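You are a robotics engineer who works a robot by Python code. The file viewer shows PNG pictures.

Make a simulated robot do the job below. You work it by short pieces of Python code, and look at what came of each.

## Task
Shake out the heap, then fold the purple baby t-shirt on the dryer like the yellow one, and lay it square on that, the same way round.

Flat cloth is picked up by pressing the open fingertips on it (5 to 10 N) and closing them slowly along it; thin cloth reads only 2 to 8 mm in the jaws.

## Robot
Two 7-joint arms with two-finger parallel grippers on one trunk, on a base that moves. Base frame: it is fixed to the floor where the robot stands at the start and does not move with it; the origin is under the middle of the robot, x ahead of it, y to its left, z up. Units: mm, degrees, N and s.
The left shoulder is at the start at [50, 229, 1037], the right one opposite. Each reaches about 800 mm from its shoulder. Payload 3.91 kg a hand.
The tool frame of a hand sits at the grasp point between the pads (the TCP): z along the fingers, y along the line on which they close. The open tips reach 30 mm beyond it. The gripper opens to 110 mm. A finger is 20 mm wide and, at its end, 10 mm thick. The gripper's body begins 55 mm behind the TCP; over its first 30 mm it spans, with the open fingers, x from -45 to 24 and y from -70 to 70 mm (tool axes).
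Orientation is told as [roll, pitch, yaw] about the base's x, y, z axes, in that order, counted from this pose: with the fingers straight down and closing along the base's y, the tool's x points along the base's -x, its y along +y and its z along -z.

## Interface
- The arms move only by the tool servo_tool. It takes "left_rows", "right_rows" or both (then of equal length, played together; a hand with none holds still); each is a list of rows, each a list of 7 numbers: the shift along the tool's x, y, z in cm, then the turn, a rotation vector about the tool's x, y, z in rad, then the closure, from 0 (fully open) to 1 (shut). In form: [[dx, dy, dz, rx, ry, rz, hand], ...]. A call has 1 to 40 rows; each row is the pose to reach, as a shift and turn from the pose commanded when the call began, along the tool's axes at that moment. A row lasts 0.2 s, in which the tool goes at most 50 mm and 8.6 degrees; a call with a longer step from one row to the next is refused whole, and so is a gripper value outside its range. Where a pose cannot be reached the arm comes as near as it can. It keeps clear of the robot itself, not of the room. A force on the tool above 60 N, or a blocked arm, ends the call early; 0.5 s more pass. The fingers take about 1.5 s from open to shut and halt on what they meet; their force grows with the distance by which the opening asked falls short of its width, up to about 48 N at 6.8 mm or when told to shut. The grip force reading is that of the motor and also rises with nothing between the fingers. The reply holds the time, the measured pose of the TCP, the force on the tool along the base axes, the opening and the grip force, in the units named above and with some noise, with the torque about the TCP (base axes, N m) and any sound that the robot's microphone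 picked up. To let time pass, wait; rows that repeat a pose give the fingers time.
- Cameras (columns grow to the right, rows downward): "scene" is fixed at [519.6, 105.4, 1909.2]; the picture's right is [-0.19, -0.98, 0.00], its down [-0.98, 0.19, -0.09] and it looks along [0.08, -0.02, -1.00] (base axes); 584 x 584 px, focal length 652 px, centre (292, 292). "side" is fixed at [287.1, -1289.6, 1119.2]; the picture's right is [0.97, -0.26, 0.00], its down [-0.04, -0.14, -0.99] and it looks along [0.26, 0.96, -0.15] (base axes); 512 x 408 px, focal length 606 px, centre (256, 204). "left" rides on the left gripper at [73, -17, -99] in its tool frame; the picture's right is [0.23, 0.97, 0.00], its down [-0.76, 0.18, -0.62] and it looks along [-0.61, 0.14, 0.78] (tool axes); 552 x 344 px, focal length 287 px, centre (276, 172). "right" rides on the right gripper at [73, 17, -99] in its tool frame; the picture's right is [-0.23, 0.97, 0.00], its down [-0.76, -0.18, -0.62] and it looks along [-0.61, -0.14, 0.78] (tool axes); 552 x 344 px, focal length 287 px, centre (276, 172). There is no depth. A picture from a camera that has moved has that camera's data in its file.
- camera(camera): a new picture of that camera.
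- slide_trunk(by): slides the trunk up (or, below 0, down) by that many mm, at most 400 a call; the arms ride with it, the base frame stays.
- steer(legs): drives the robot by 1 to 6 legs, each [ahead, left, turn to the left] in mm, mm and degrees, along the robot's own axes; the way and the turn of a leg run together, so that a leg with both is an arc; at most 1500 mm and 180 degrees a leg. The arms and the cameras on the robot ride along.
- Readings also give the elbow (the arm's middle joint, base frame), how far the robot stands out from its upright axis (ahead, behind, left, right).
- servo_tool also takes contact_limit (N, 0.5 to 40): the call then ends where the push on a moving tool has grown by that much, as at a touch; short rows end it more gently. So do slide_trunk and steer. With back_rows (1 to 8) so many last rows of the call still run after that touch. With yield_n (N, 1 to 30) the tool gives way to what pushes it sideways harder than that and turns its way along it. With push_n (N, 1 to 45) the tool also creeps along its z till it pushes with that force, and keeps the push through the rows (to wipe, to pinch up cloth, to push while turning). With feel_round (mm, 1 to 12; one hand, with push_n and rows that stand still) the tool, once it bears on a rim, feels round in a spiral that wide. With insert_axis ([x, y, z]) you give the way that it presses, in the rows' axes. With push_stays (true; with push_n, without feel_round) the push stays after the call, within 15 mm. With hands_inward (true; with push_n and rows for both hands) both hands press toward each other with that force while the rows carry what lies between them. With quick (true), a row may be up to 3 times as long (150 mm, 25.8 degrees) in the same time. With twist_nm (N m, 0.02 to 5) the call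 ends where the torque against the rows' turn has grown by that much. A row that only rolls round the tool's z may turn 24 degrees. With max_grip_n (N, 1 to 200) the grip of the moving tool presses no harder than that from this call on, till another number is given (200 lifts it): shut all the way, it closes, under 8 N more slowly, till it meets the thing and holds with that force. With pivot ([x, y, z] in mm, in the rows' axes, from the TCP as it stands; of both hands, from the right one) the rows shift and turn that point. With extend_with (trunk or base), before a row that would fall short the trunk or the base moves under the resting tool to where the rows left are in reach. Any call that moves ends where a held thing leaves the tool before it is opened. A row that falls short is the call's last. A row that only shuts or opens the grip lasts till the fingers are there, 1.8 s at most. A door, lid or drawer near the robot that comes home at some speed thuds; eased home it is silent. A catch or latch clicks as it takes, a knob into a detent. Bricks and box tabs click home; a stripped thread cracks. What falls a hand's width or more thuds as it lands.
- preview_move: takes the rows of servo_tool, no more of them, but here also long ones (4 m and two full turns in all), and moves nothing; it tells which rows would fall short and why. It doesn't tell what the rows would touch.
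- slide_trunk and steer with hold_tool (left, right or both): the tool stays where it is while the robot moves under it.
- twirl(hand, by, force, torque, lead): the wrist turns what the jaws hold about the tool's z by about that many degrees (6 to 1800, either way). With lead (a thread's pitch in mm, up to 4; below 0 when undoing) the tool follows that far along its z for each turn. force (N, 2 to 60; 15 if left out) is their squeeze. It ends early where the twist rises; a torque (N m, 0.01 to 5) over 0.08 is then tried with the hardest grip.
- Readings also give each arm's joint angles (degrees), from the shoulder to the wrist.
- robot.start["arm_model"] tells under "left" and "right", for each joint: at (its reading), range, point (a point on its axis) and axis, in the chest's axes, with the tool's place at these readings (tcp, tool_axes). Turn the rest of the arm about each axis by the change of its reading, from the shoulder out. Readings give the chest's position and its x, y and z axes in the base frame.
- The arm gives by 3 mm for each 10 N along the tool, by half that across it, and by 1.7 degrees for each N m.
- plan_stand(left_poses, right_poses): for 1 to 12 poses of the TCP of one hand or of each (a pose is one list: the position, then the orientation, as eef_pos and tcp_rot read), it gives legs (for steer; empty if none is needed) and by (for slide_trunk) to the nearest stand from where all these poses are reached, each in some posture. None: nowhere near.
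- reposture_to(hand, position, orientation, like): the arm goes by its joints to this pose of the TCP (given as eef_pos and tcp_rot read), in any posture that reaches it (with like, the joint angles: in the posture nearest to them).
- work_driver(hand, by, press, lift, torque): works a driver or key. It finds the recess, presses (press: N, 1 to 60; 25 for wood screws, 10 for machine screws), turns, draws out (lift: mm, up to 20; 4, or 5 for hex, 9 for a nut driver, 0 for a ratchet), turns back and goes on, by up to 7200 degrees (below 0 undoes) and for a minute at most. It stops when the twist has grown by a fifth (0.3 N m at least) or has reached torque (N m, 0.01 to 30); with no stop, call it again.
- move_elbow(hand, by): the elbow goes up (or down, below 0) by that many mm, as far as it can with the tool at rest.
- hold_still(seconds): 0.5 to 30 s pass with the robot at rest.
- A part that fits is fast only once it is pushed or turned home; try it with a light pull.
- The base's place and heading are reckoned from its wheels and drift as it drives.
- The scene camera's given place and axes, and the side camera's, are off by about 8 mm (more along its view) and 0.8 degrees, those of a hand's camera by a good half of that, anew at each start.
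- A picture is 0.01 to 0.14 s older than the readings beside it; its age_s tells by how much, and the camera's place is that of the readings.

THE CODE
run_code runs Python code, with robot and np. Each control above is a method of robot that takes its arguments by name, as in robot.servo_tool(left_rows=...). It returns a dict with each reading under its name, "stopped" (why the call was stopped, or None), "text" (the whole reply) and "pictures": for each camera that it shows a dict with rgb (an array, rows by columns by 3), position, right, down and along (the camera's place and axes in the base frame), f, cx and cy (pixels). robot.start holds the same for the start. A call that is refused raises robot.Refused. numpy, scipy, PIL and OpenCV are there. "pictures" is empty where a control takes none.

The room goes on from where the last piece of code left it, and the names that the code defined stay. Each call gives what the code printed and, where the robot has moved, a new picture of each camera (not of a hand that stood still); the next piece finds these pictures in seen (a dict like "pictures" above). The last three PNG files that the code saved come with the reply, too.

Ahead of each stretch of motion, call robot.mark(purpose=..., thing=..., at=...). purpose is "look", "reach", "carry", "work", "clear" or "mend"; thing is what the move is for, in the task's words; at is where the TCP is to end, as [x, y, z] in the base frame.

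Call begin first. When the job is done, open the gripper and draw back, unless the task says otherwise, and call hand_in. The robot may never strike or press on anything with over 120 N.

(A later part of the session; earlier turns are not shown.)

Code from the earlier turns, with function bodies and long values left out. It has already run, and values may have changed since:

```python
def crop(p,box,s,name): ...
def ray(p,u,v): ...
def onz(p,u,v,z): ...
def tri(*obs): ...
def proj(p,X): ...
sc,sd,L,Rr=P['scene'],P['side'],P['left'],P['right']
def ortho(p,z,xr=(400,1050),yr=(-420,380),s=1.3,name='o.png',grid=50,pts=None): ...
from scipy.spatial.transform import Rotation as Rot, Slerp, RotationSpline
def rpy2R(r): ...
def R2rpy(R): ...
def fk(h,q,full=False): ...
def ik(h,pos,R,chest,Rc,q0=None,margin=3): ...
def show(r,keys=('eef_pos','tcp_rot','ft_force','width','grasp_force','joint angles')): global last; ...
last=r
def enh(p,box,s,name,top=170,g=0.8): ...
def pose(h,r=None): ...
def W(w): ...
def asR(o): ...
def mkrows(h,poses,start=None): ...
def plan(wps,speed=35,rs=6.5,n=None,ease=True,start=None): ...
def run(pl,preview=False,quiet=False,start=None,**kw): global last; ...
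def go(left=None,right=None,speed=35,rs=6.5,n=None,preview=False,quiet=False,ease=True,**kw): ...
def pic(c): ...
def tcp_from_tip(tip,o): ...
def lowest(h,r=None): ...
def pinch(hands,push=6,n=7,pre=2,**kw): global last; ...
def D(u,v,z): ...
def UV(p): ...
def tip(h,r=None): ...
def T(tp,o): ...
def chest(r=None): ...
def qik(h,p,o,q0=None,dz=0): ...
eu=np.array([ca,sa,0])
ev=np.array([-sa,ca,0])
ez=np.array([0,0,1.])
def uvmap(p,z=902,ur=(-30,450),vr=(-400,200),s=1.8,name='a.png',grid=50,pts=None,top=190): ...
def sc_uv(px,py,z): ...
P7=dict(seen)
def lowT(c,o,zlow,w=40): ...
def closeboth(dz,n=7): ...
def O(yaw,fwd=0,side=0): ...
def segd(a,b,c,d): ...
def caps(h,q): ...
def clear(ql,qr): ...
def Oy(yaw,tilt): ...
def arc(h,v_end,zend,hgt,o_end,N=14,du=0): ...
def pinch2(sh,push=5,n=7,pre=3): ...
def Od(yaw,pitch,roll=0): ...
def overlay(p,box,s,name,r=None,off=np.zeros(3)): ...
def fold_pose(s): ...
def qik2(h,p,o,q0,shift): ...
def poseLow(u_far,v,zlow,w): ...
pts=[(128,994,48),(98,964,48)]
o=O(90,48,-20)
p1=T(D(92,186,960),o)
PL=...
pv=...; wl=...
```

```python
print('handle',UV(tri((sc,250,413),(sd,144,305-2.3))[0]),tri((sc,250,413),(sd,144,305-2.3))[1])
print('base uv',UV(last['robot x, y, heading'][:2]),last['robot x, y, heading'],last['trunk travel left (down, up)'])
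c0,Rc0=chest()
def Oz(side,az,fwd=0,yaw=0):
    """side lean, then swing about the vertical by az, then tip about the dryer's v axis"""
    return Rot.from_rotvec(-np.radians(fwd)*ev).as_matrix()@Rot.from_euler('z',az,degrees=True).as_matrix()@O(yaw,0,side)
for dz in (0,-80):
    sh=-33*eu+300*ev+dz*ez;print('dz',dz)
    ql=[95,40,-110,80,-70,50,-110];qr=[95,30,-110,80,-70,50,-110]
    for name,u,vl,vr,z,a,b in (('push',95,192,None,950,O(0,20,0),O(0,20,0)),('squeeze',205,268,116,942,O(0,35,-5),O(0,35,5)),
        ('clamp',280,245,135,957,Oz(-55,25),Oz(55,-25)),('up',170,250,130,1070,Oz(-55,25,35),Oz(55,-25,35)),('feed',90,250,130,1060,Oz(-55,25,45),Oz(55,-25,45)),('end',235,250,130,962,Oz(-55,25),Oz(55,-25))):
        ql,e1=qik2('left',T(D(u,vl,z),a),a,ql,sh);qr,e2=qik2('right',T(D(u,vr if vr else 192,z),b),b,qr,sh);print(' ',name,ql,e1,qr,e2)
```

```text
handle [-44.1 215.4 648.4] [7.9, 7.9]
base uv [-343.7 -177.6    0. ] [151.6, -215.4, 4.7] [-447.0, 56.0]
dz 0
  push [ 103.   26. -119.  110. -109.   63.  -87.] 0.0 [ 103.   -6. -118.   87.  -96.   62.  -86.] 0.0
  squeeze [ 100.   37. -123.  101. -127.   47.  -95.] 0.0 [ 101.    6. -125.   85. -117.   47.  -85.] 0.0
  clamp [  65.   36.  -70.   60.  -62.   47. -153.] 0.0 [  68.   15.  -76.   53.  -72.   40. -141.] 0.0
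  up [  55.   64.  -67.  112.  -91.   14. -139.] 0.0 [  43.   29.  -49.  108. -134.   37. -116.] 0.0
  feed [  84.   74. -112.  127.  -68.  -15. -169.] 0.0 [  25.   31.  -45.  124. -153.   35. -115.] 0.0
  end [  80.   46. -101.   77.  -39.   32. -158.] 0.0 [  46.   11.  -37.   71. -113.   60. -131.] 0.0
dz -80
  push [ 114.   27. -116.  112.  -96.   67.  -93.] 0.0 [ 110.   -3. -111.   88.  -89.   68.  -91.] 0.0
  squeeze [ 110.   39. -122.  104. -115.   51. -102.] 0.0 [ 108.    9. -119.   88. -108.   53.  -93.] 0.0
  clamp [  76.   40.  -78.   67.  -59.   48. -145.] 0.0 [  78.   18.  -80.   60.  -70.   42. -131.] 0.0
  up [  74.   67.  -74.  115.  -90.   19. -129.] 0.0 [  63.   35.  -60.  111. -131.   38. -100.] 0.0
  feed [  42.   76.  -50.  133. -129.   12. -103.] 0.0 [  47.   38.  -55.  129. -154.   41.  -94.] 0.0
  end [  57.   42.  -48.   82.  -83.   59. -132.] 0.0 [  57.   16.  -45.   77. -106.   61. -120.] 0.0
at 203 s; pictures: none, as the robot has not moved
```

```python
robot.mark(purpose='mend',thing='purple baby t-shirt (square it up on the yellow one)',at=[float(x) for x in T(D(70,192,948),O(0,20,0))])
r=robot.steer(legs=[[-44,298,0]],hold_tool='left');show(r)
print(r['robot x, y, heading'],UV(r['robot x, y, heading'][:2]))
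overlay(pic('scene'),(40,300,420,520),3,'a.png',off=15*eu+10*ev)
```

```text
t 209.9 stopped None
  left eef_pos=[498.8, 317.7, 1040.7] tcp_rot=[-24.2, 23.2, 86.7] ft_force=[-0.2, 0.2, -0.1] width=40.8 grasp_force=0.0 joint angles=[97.9, 69.7, -104.9, 123.9, -95.2, 49.3, -37.6]
  right eef_pos=[400.5, -42.9, 1064.0] tcp_rot=[9.1, 8.6, -22.8] ft_force=[0.4, 0.0, 0.2] width=36.0 grasp_force=0.0 joint angles=[102.6, 56.0, -98.8, 135.2, -78.0, 75.1, -74.1]
   ['stops so far: 1']
[86.2, 74.3, 4.9] [-375.9  117.6    0. ]
at 210 s; pictures: scene, right, side, a.png
```

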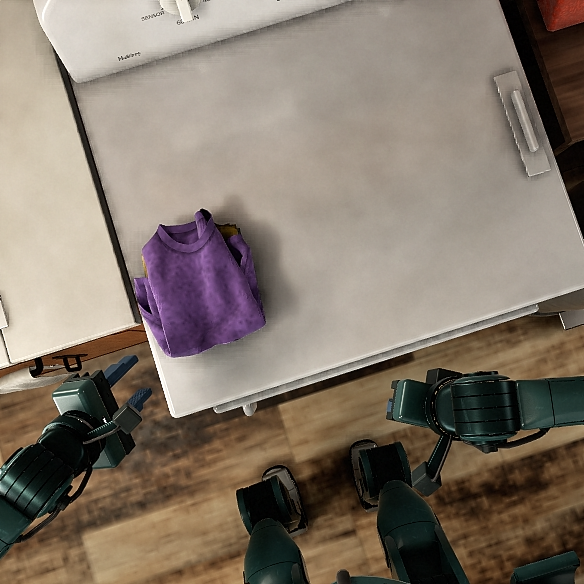

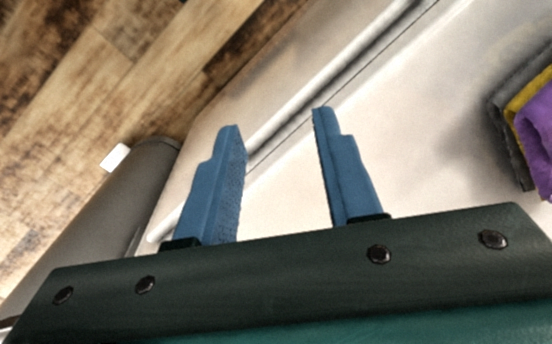

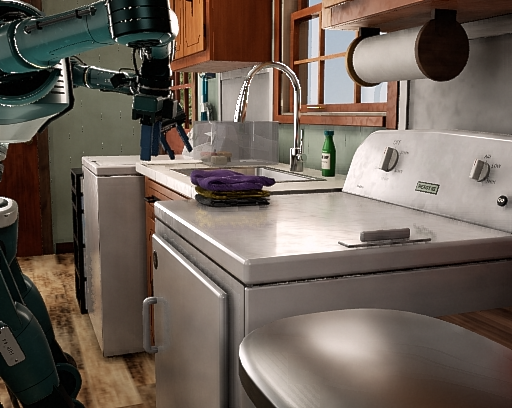

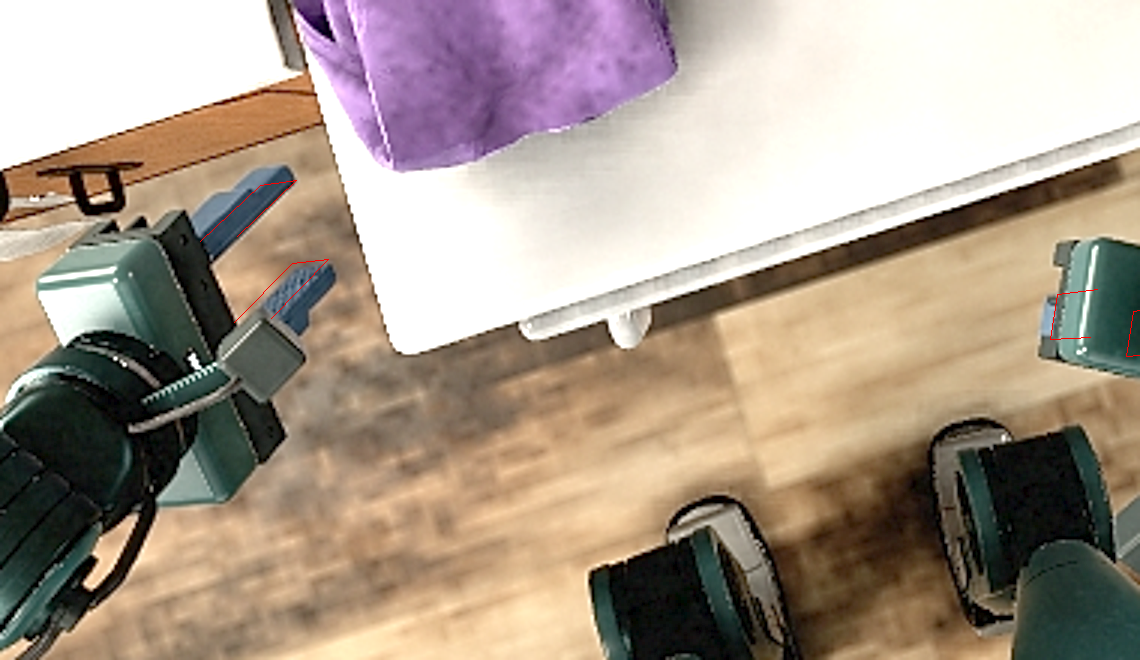

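```python
oP=O(0,20,0);oSL=O(0,42,-20);oSR=O(0,42,20)
wr=[(T(D(0,110,1005),O(-10,12,5)),O(-10,12,5),W(65)),(lowT((52,192),oP,941,76),oP,W(76))]
wl=[(T(D(125,335,1015),O(45,32,-22)),O(45,32,-22),W(15)),(T(D(175,335,990),oSL),oSL,W(0))]
PL=plan({'left':wl,'right':wr},rs=7.5)
ql=last['left_joint angles'];qr=last['right_joint angles']
for a,b in list(zip(PL['left'],PL['right']))[1::2]:
    ql,e1=qik('left',a[0],a[1],ql);qr,e2=qik('right',b[0],b[1],qr);print(e1,e2,clear(ql,qr))
pv=run(PL,preview=True)
```

```text
0.0 0.0 [(232, 'cam', 'body'), (272, 'cam', 'cam')]
0.0 0.0 [(183, 'cam', 'body'), (224, 'cam', 'hand')]
0.0 0.0 [(147, 'cam', 'body'), (188, 'cam', 'hand')]
0.0 0.0 [(112, 'cam', 'body'), (150, 'body', 'body')]
0.0 0.0 [(91, 'cam', 'body'), (117, 'body', 'body')]
0.0 0.0 [(77, 'cam', 'body'), (83, 'body', 'body')]
0.0 0.0 [(53, 'body', 'body'), (63, 'cam', 'body')]
0.0 0.0 [(53, 'body', 'body'), (64, 'cam', 'body')]
16 rows: every row is in reach
at 210 s; pictures: scene, side
```

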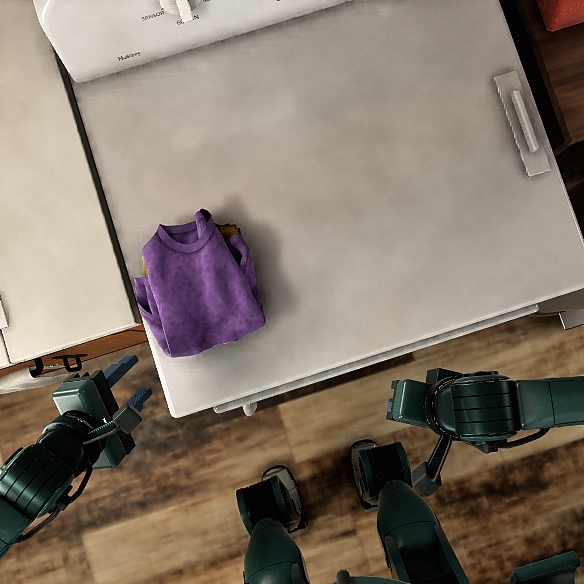

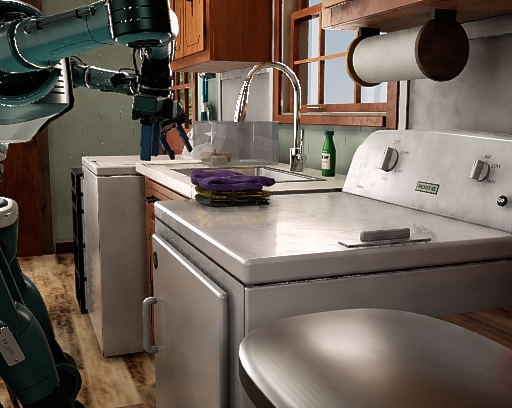

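```python
wl=[(T(D(135,345,1015),O(45,32,-22)),O(45,32,-22),W(15)),(T(D(200,355,990),oSL),oSL,W(0))]
PL=plan({'left':wl,'right':wr},rs=7.5)
pv=run(PL,preview=True)
if 'every row' in pv['text']:
    r=run(PL)
    enh(pic('right'),(0,0,552,250),2,'a.png',170)
    enh(pic('left'),(0,0,552,250),2,'b.png',150)
    enh(pic('side'),(150,130,310,220),6.5,'c.png',110,0.7)
```

```text
16 rows: every row is in reach
t 213.4 stopped None
  left eef_pos=[615.3, 381.4, 1007.1] tcp_rot=[-19.8, -41.9, 6.4] ft_force=[-0.1, 0.0, -0.3] width=0.0 grasp_force=33.5 joint angles=[94.6, 62.8, -112.0, 104.8, -114.9, 29.4, -128.9]
  right eef_pos=[494.5, 196.2, 972.8] tcp_rot=[0.1, -19.9, 6.3] ft_force=[0.3, -0.5, -0.1] width=75.0 grasp_force=0.0 joint angles=[95.2, -1.6, -108.8, 94.9, -107.1, 73.0, -79.9]
   ["left joints allow a turn about the tool's z of: [70.0, -320.0]", "right joints allow a turn about the tool's z of: [290.0, -90.0]", 'stops so far: 1']
at 213 s; pictures: scene, right, left, side, a.png, b.png, c.png
```

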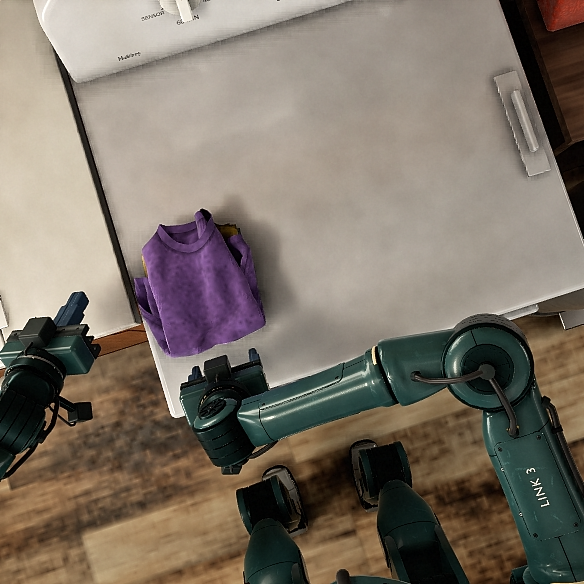

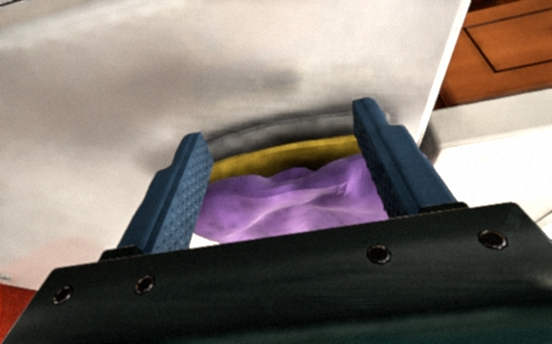

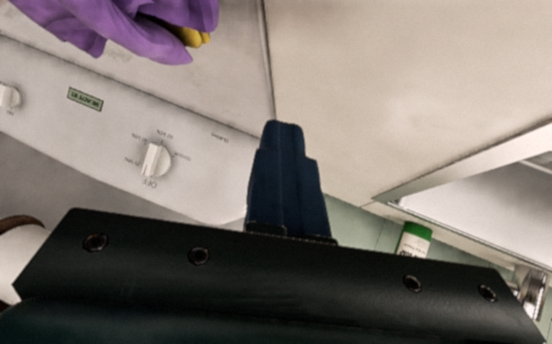

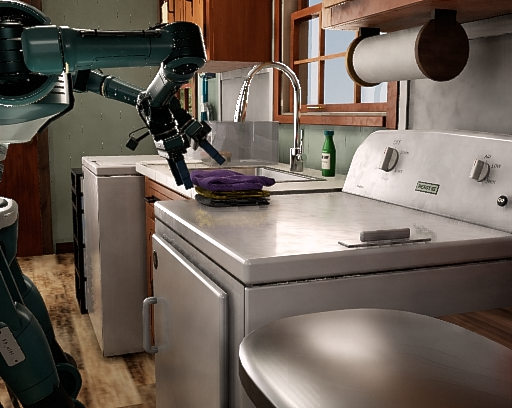

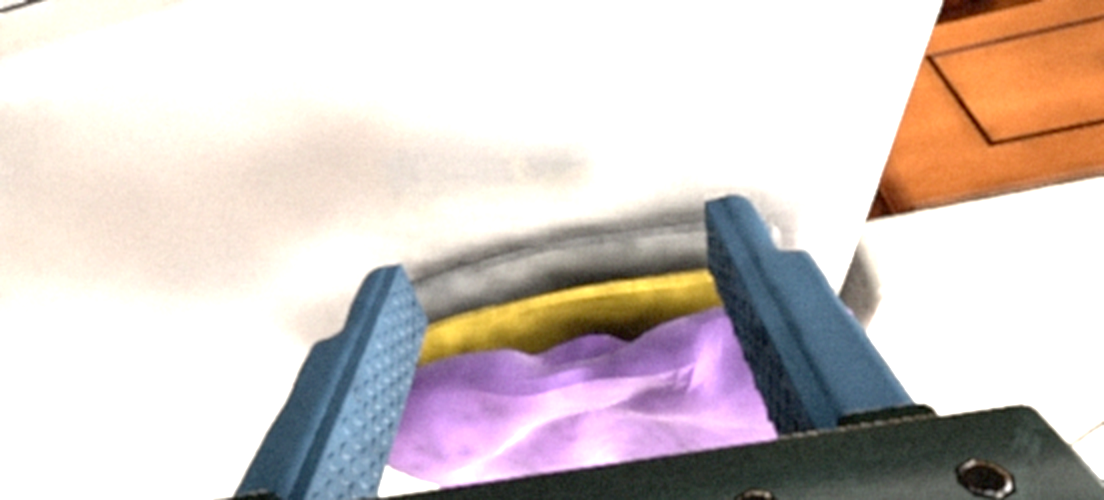

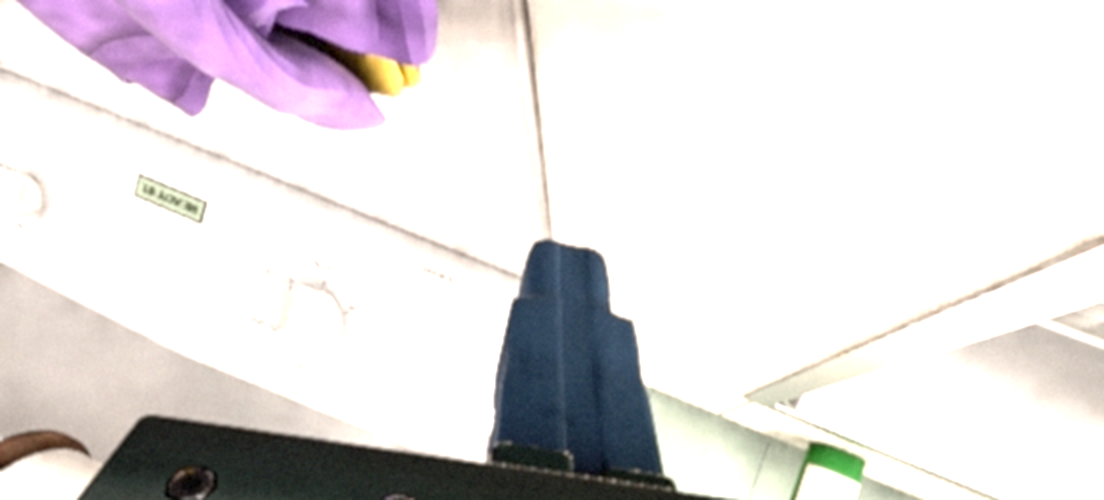

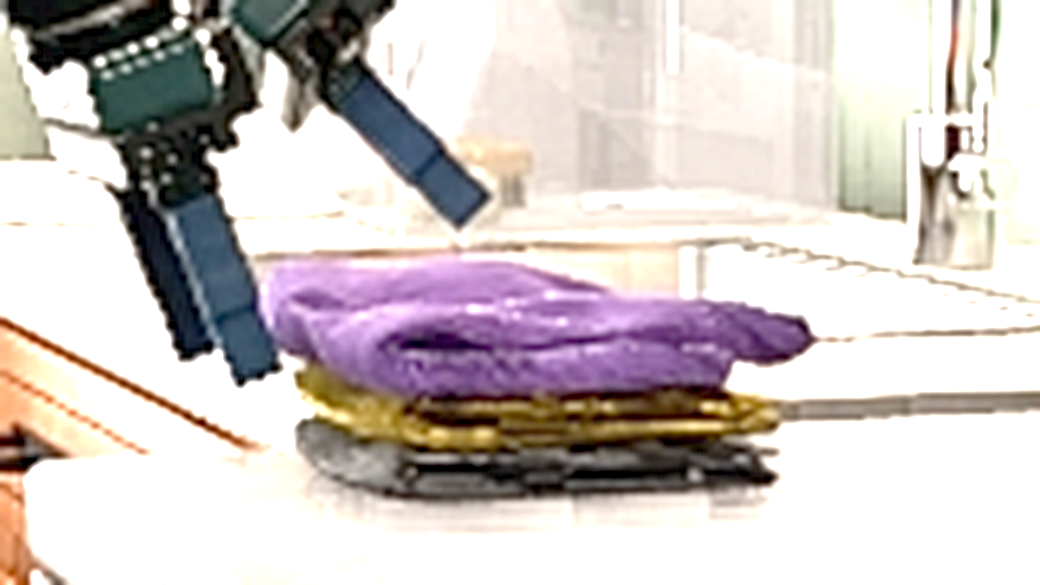

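```python
robot.mark(purpose='mend',thing='purple baby t-shirt (slide it along the yellow one)',at=[float(x) for x in lowT((99,192),oP,942,76)])
r=go(right=[(lowT((99,192),oP,942,76),oP)],speed=7)
enh(pic('side'),(150,130,310,220),6.5,'c.png',110,0.7)
uvmap(pic('scene'),name='a.png',ur=(60,360),vr=(80,330),s=3.3,z=955,grid=20);
```

```text
t 215.5 stopped None
  left eef_pos=[614.8, 381.6, 1007.2] tcp_rot=[-19.9, -41.9, 6.6] ft_force=[-0.1, 0.1, -0.2] width=0.0 grasp_force=34.1 joint angles=[94.6, 62.8, -112.0, 104.8, -115.0, 29.5, -128.7]
  right eef_pos=[541.3, 200.5, 974.2] tcp_rot=[0.1, -19.9, 6.7] ft_force=[-0.5, -0.5, 0.2] width=75.0 grasp_force=0.0 joint angles=[94.1, -1.6, -108.5, 85.5, -105.2, 70.7, -89.5]
   ["right joints allow a turn about the tool's z of: [290.0, -80.0]", 'stops so far: 1']
at 216 s; pictures: scene, right, side, c.png, a.png
```

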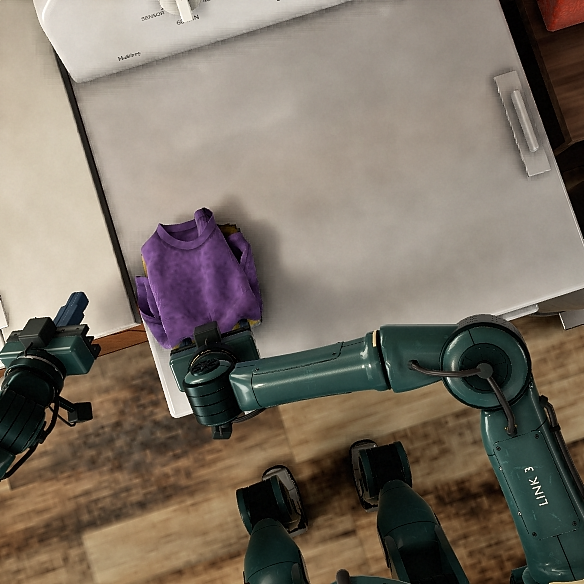

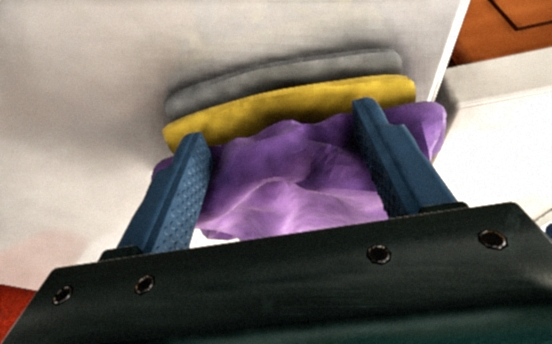

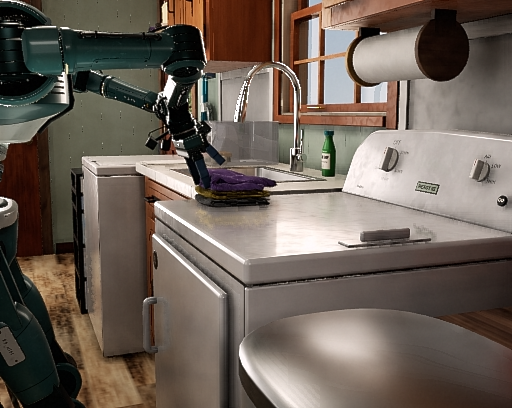

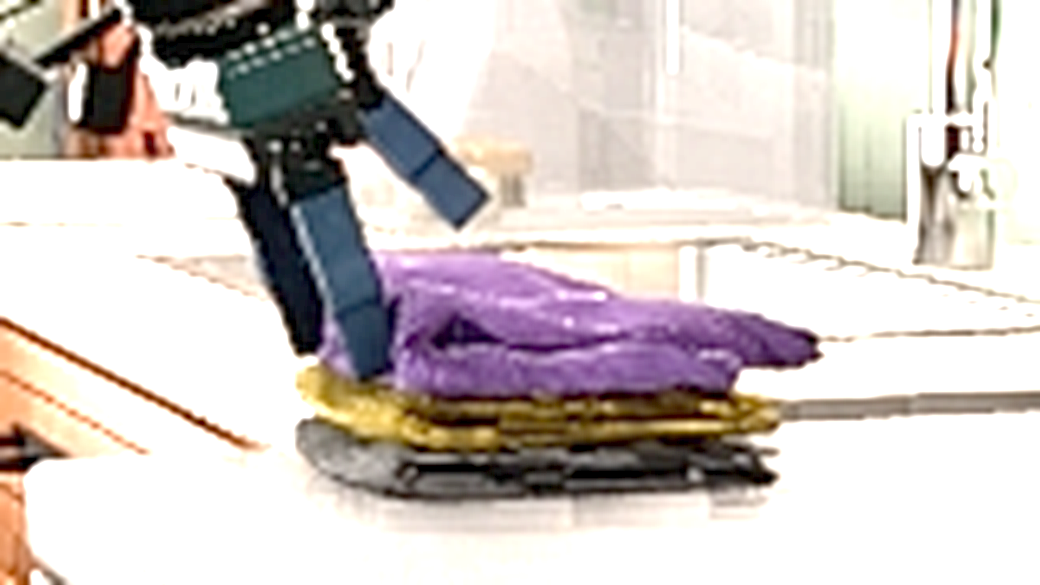

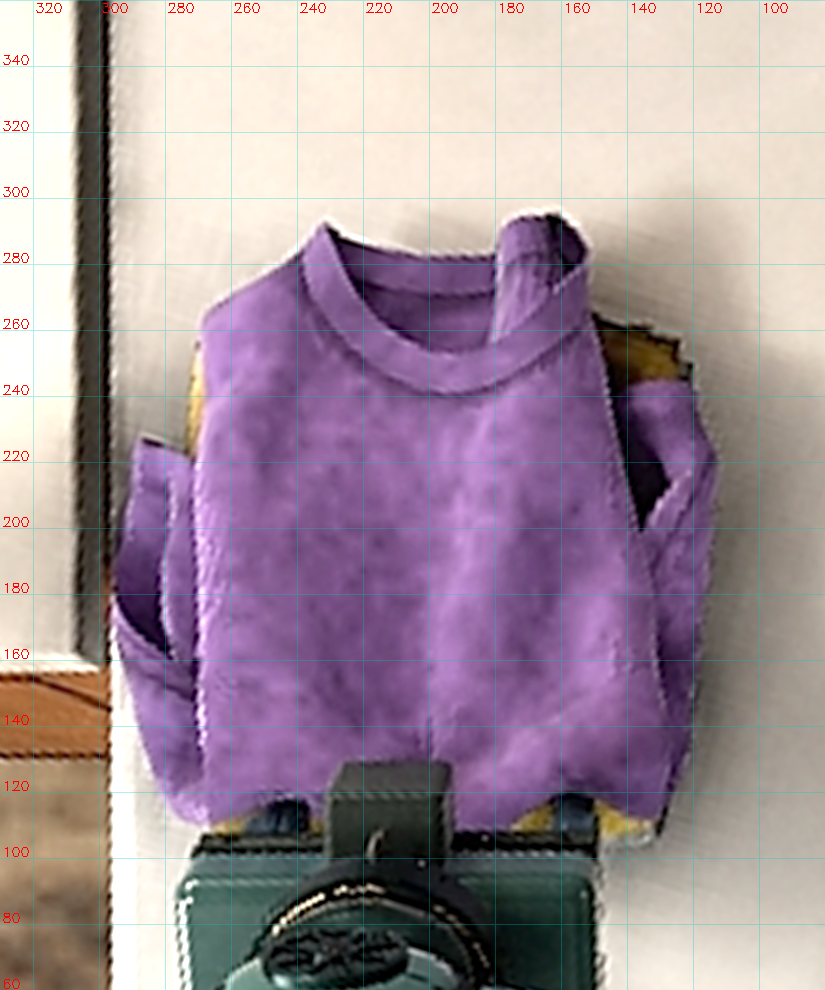

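```python
wr=[(lowT((72,186),oP,952,76),oP,W(70)),(T(D(95,95,1000),O(0,30,10)),O(0,30,10),W(40)),(T(D(165,70,972),oSR),oSR,W(6))]
pl=pose('left')[0]
wl=[(pl,oSL,W(3)),(T(D(185,335,982),oSL),oSL,W(6)),(T(D(165,318,972),oSL),oSL,W(6))]
wl=[(a,b,1.0) for a,b,c in wl];wr[-1]=(wr[-1][0],oSR,1.0)
PL=plan({'left':wl,'right':wr},speed=25)
ql=last['left_joint angles'];qr=last['right_joint angles']
cl=[]
for a,b in list(zip(PL['left'],PL['right'])):
    ql,e1=qik('left',a[0],a[1],ql);qr,e2=qik('right',b[0],b[1],qr);cl.append(clear(ql,qr)[0][0])
print(cl)
pv=run(PL,preview=True)
if 'every row' in pv['text'] and min(cl)>20:
    robot.mark(purpose='mend',thing='purple baby t-shirt (side bulges)',at=[float(x) for x in wr[-1][0]])
    r=run(PL)
    enh(pic('right'),(200,0,552,250),3,'a.png',150)
    enh(pic('left'),(0,0,352,250),3,'b.png',130)
    uvmap(pic('scene'),name='c.png',ur=(60,340),vr=(50,350),s=3.2,z=955,grid=20)
```

```text
[50, 63, 78, 93, 115, 136, 136, 142, 147, 153, 157]
11 rows: every row is in reach
t 218.3 stopped None
  left eef_pos=[584.5, 342.2, 989.2] tcp_rot=[-19.9, -41.9, 6.6] ft_force=[0.1, 0.2, -0.2] width=0.0 grasp_force=34.0 joint angles=[88.8, 62.6, -108.8, 113.2, -131.8, 33.8, -112.5]
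  right eef_pos=[613.8, 78.2, 989.0] tcp_rot=[19.6, -42.2, 6.6] ft_force=[0.7, -0.6, 0.2] width=0.0 grasp_force=37.2 joint angles=[92.9, 31.7, -113.5, 107.5, -142.4, 44.3, -84.8]
   ["left joints allow a turn about the tool's z of: [90.0, -360.0]", "right joints allow a turn about the tool's z of: [330.0, -130.0]", 'stops so far: 1']
at 218 s; pictures: scene, right, left, side, a.png, b.png, c.png
```

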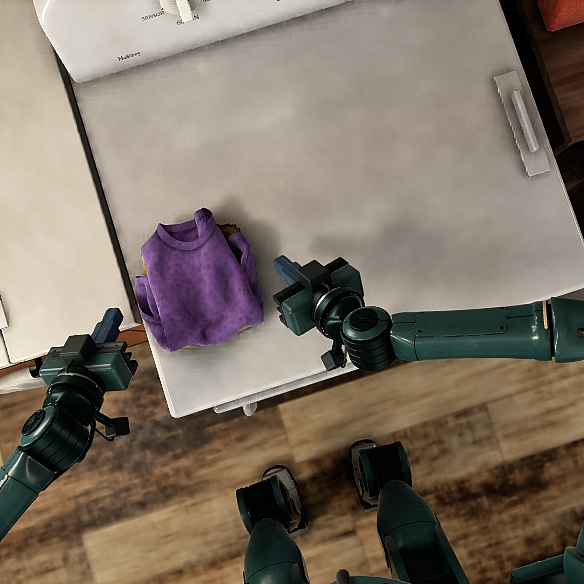

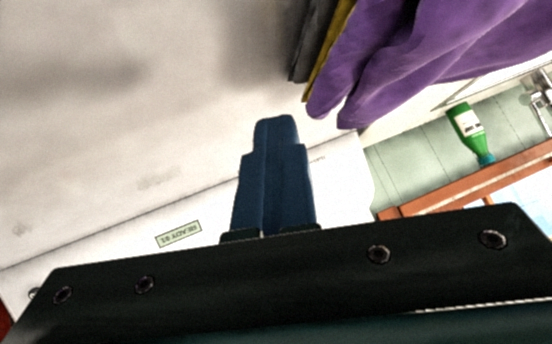

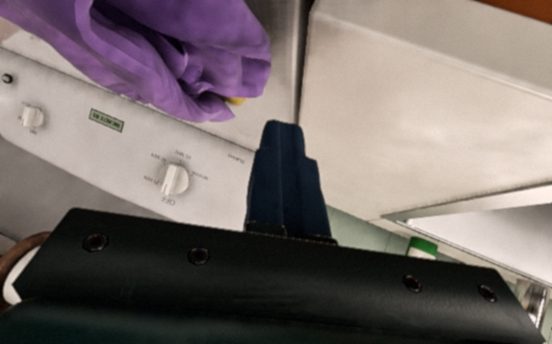

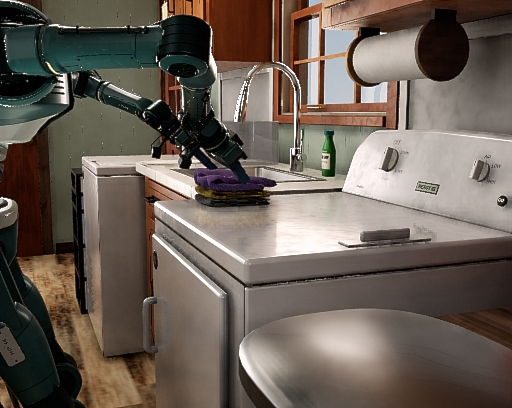

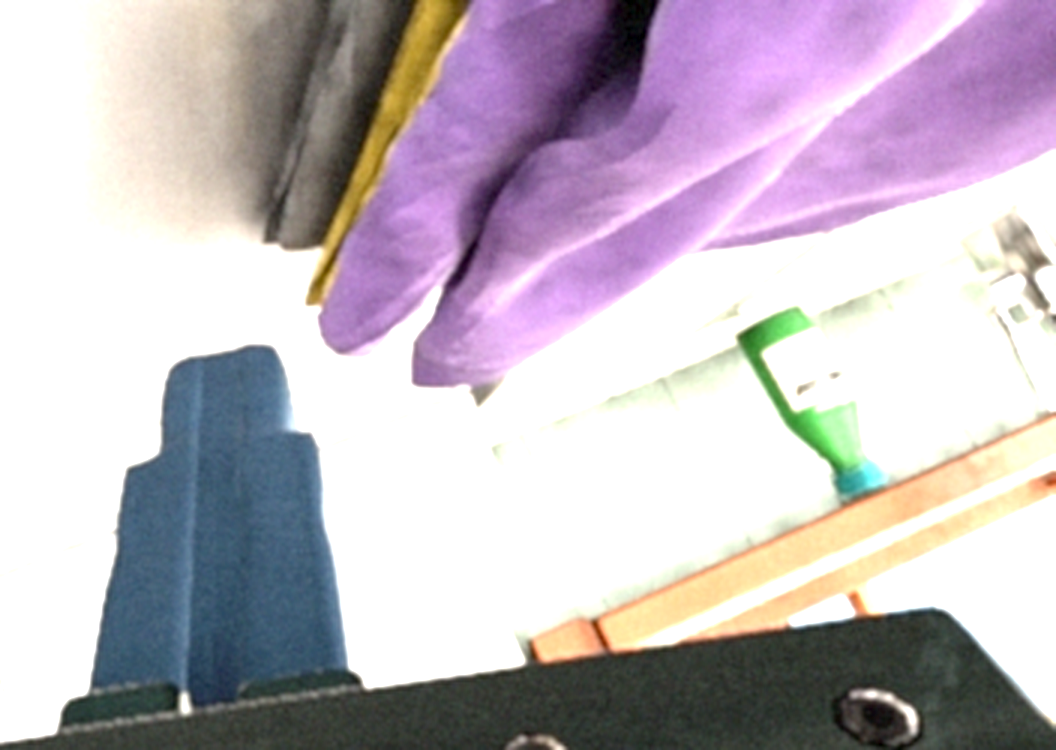

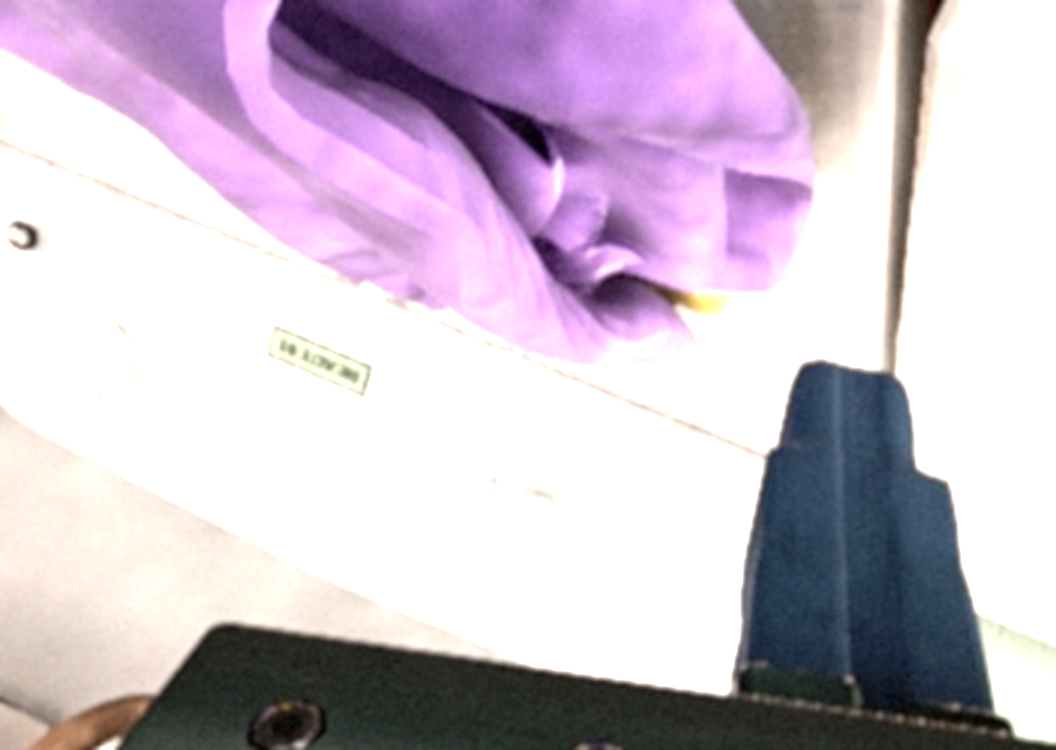

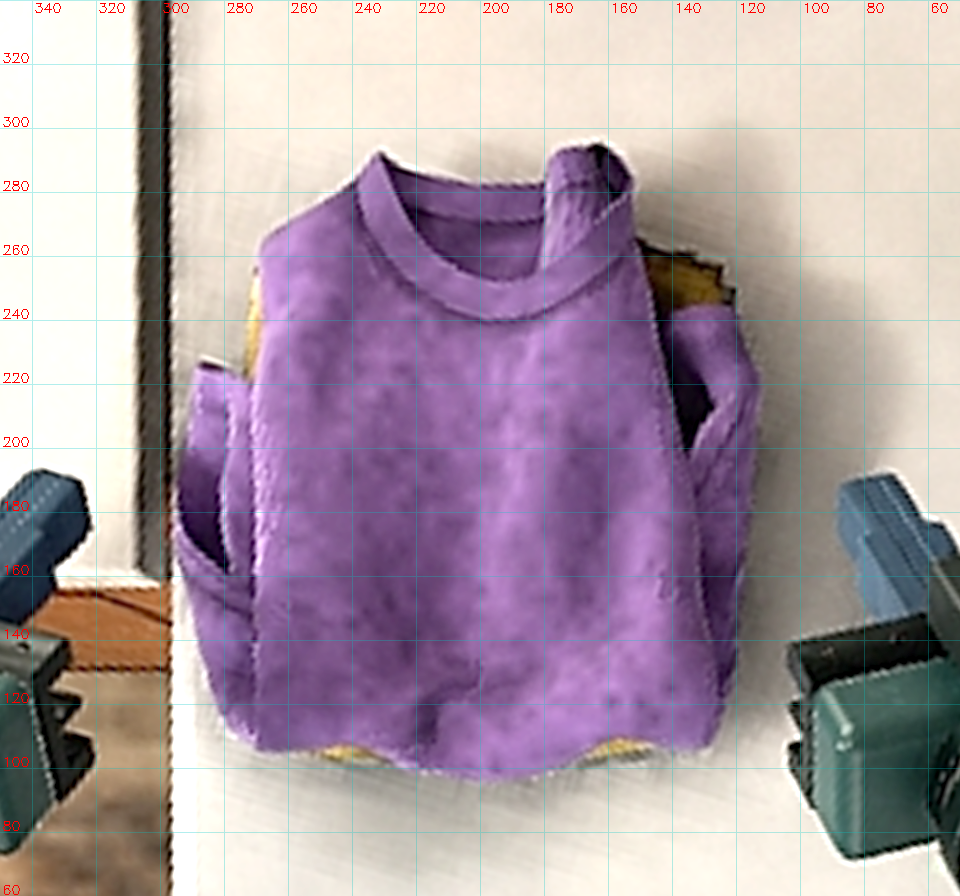

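```python
P9={c:pic(c) for c in ('scene','side','left','right')}
SO=14*eu+9*ev
scH=dict(sc);scH['position']=sc['position']-SO      # scene camera in the hands' frame
def spx(u,v,z=955): return proj(sc,D(u,v,z))
def rep(n,*obs):
    X,e=tri(*obs);print(n,UV(X),e)
rep('L hem corner',(scH,*spx(225,288)),(P9['left'],262,96))
rep('L bulge widest',(scH,*spx(178,296)),(P9['left'],271,60))
rep('L shoulder corner',(scH,*spx(264,268)),(P9['left'],232,114))
rep('L yellow corner',(scH,*spx(260,272,935)),(P9['left'],243,99))
rep('R hem corner',(scH,*spx(243,122)),(P9['right'],312,117))
rep('R bulge widest',(scH,*spx(222,113)),(P9['right'],307,106))
rep('R collar tip',(scH,*spx(290,153)),(P9['right'],338,127))
rep('R yellow corner',(scH,*spx(258,126,935)),(P9['right'],303,101))
rep('counter corner',(scH,137,323),(P9['left'],311,12))
rep('counter far edge',(scH,*proj(sc,onz(sc,137,323,910))),(P7['left'],540,90))
for n,c in (('left',P9['left']),('right',P9['right'])):
    print(n,UV(c['position']))
enh(P9['left'],(120,0,300,140),6,'a.png',190,0.9)
enh(P9['right'],(270,0,450,140),6,'b.png',190,0.9)
enh(P9['side'],(180,150,290,215),9,'c.png',150,0.7)
```

```text
L hem corner [215.7 285.4 933.8] [2.4, 2.4]
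L bulge widest [168.3 294.7 932.4] [3.3, 3.3]
L shoulder corner [252.2 260.5 943.6] [0.5, 0.5]
L yellow corner [247.3 264.3 929.3] [0.3, 0.3]
R hem corner [230.1 113.4 948.5] [0.3, 0.3]
R bulge widest [209.  105.3 946.9] [1.2, 1.2]
R collar tip [276.  145.8 952. ] [1.7, 1.7]
R yellow corner [245.3 117.5 928.1] [0.3, 0.3]
counter corner [153.  308.4 909.3] [2.7, 2.7]
counter far edge [175.4 186.5 964. ] [109.7, 109.7]
left [  29.2  344.6 1015.8]
right [  28.5   44.9 1013.3]
at 218 s; pictures: a.png, b.png, c.png
```

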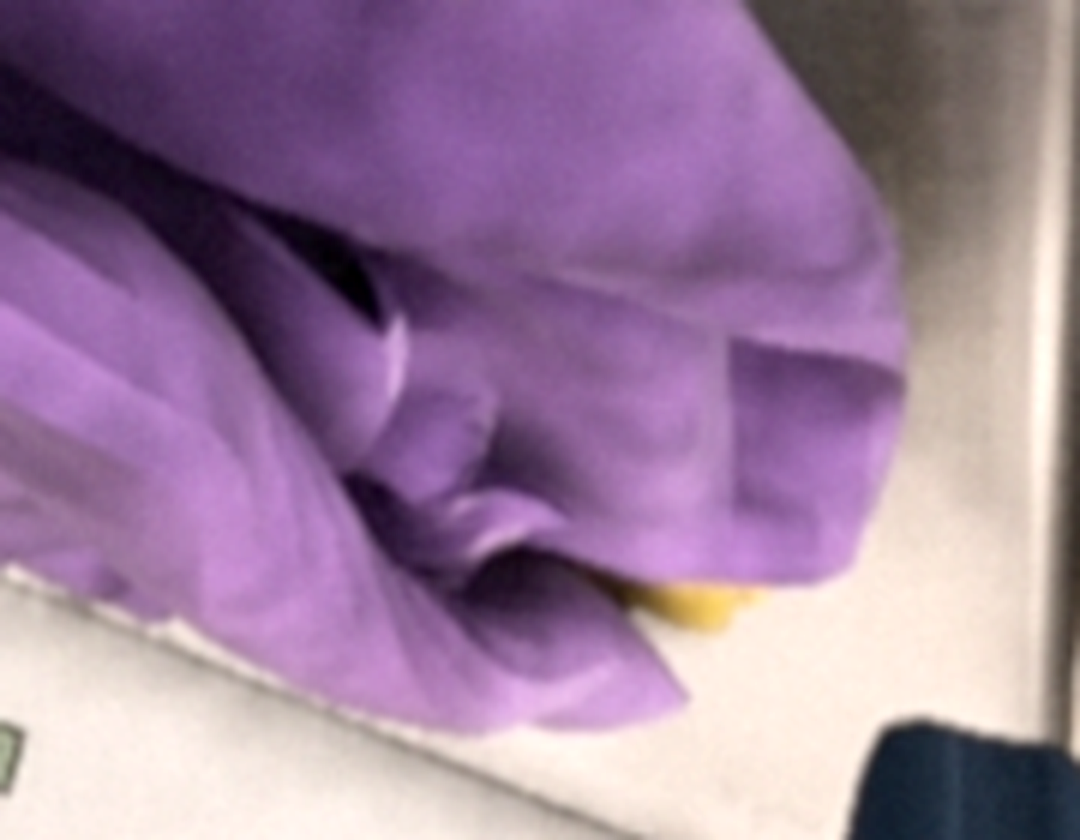

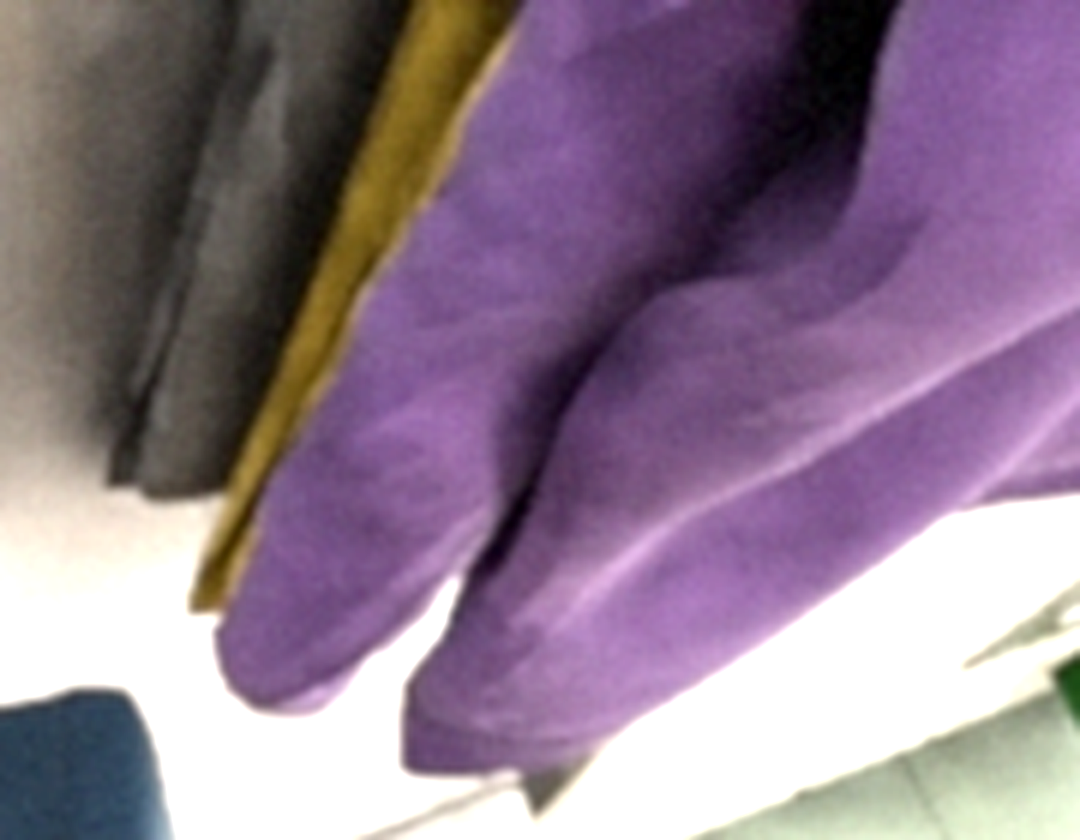

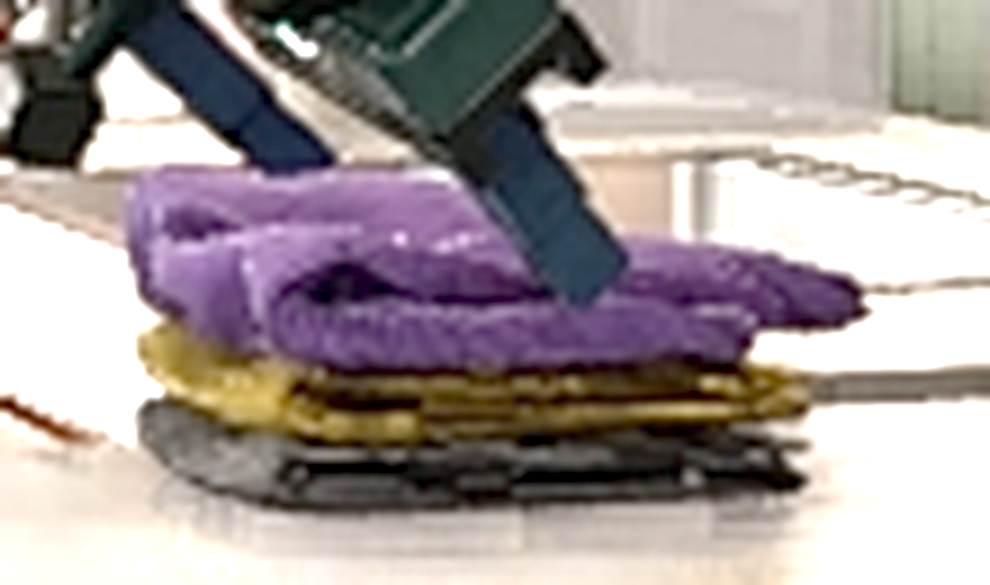

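```python
wl=[(T(D(200,316,934),oSL),oSL),(T(D(203,286,934),oSL),oSL),(T(D(206,277,945),oSL),oSL),(T(D(210,264,950),oSL),oSL)]
wr=[(T(D(218,82,947),oSR),oSR),(T(D(220,98,946),oSR),oSR),(T(D(221,108,947),oSR),oSR),(T(D(223,120,950),oSR),oSR)]
PL=plan({'left':wl,'right':wr},speed=9)
ql=last['left_joint angles'];qr=last['right_joint angles']
ql,e1=qik('left',*wl[-1],ql);qr,e2=qik('right',*wr[-1],qr);print(clear(ql,qr))
pv=run(PL,preview=True)
if 'every row' in pv['text']:
    robot.mark(purpose='mend',thing='purple baby t-shirt (tuck the side bulges in)',at=[float(x) for x in wl[-1][0]])
    r=run(PL)
    enh(pic('right'),(200,0,552,250),3,'a.png',170)
    enh(pic('left'),(0,0,352,250),3,'b.png',170)
    uvmap(pic('scene'),name='c.png',ur=(60,340),vr=(50,350),s=3.2,z=955,grid=20)
```

```text
[(48, 'body', 'body'), (94, 'body', 'hand')]
16 rows: every row is in reach
t 222.0 stopped None
  left eef_pos=[635.0, 291.9, 968.9] tcp_rot=[-19.9, -42.4, 6.1] ft_force=[-0.1, 0.6, -0.1] width=0.0 grasp_force=33.4 joint angles=[84.4, 48.8, -106.6, 101.8, -135.5, 33.8, -107.0]
  right eef_pos=[666.6, 134.3, 967.8] tcp_rot=[20.2, -42.3, 6.6] ft_force=[0.6, -1.1, 0.3] width=0.0 grasp_force=37.0 joint angles=[89.5, 18.6, -113.5, 87.6, -137.1, 37.5, -89.2]
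   ["left joints allow a turn about the tool's z of: [110.0, -360.0]", "right joints allow a turn about the tool's z of: [320.0, -130.0]", 'stops so far: 1']
at 222 s; pictures: scene, right, left, side, a.png, b.png, c.png
```

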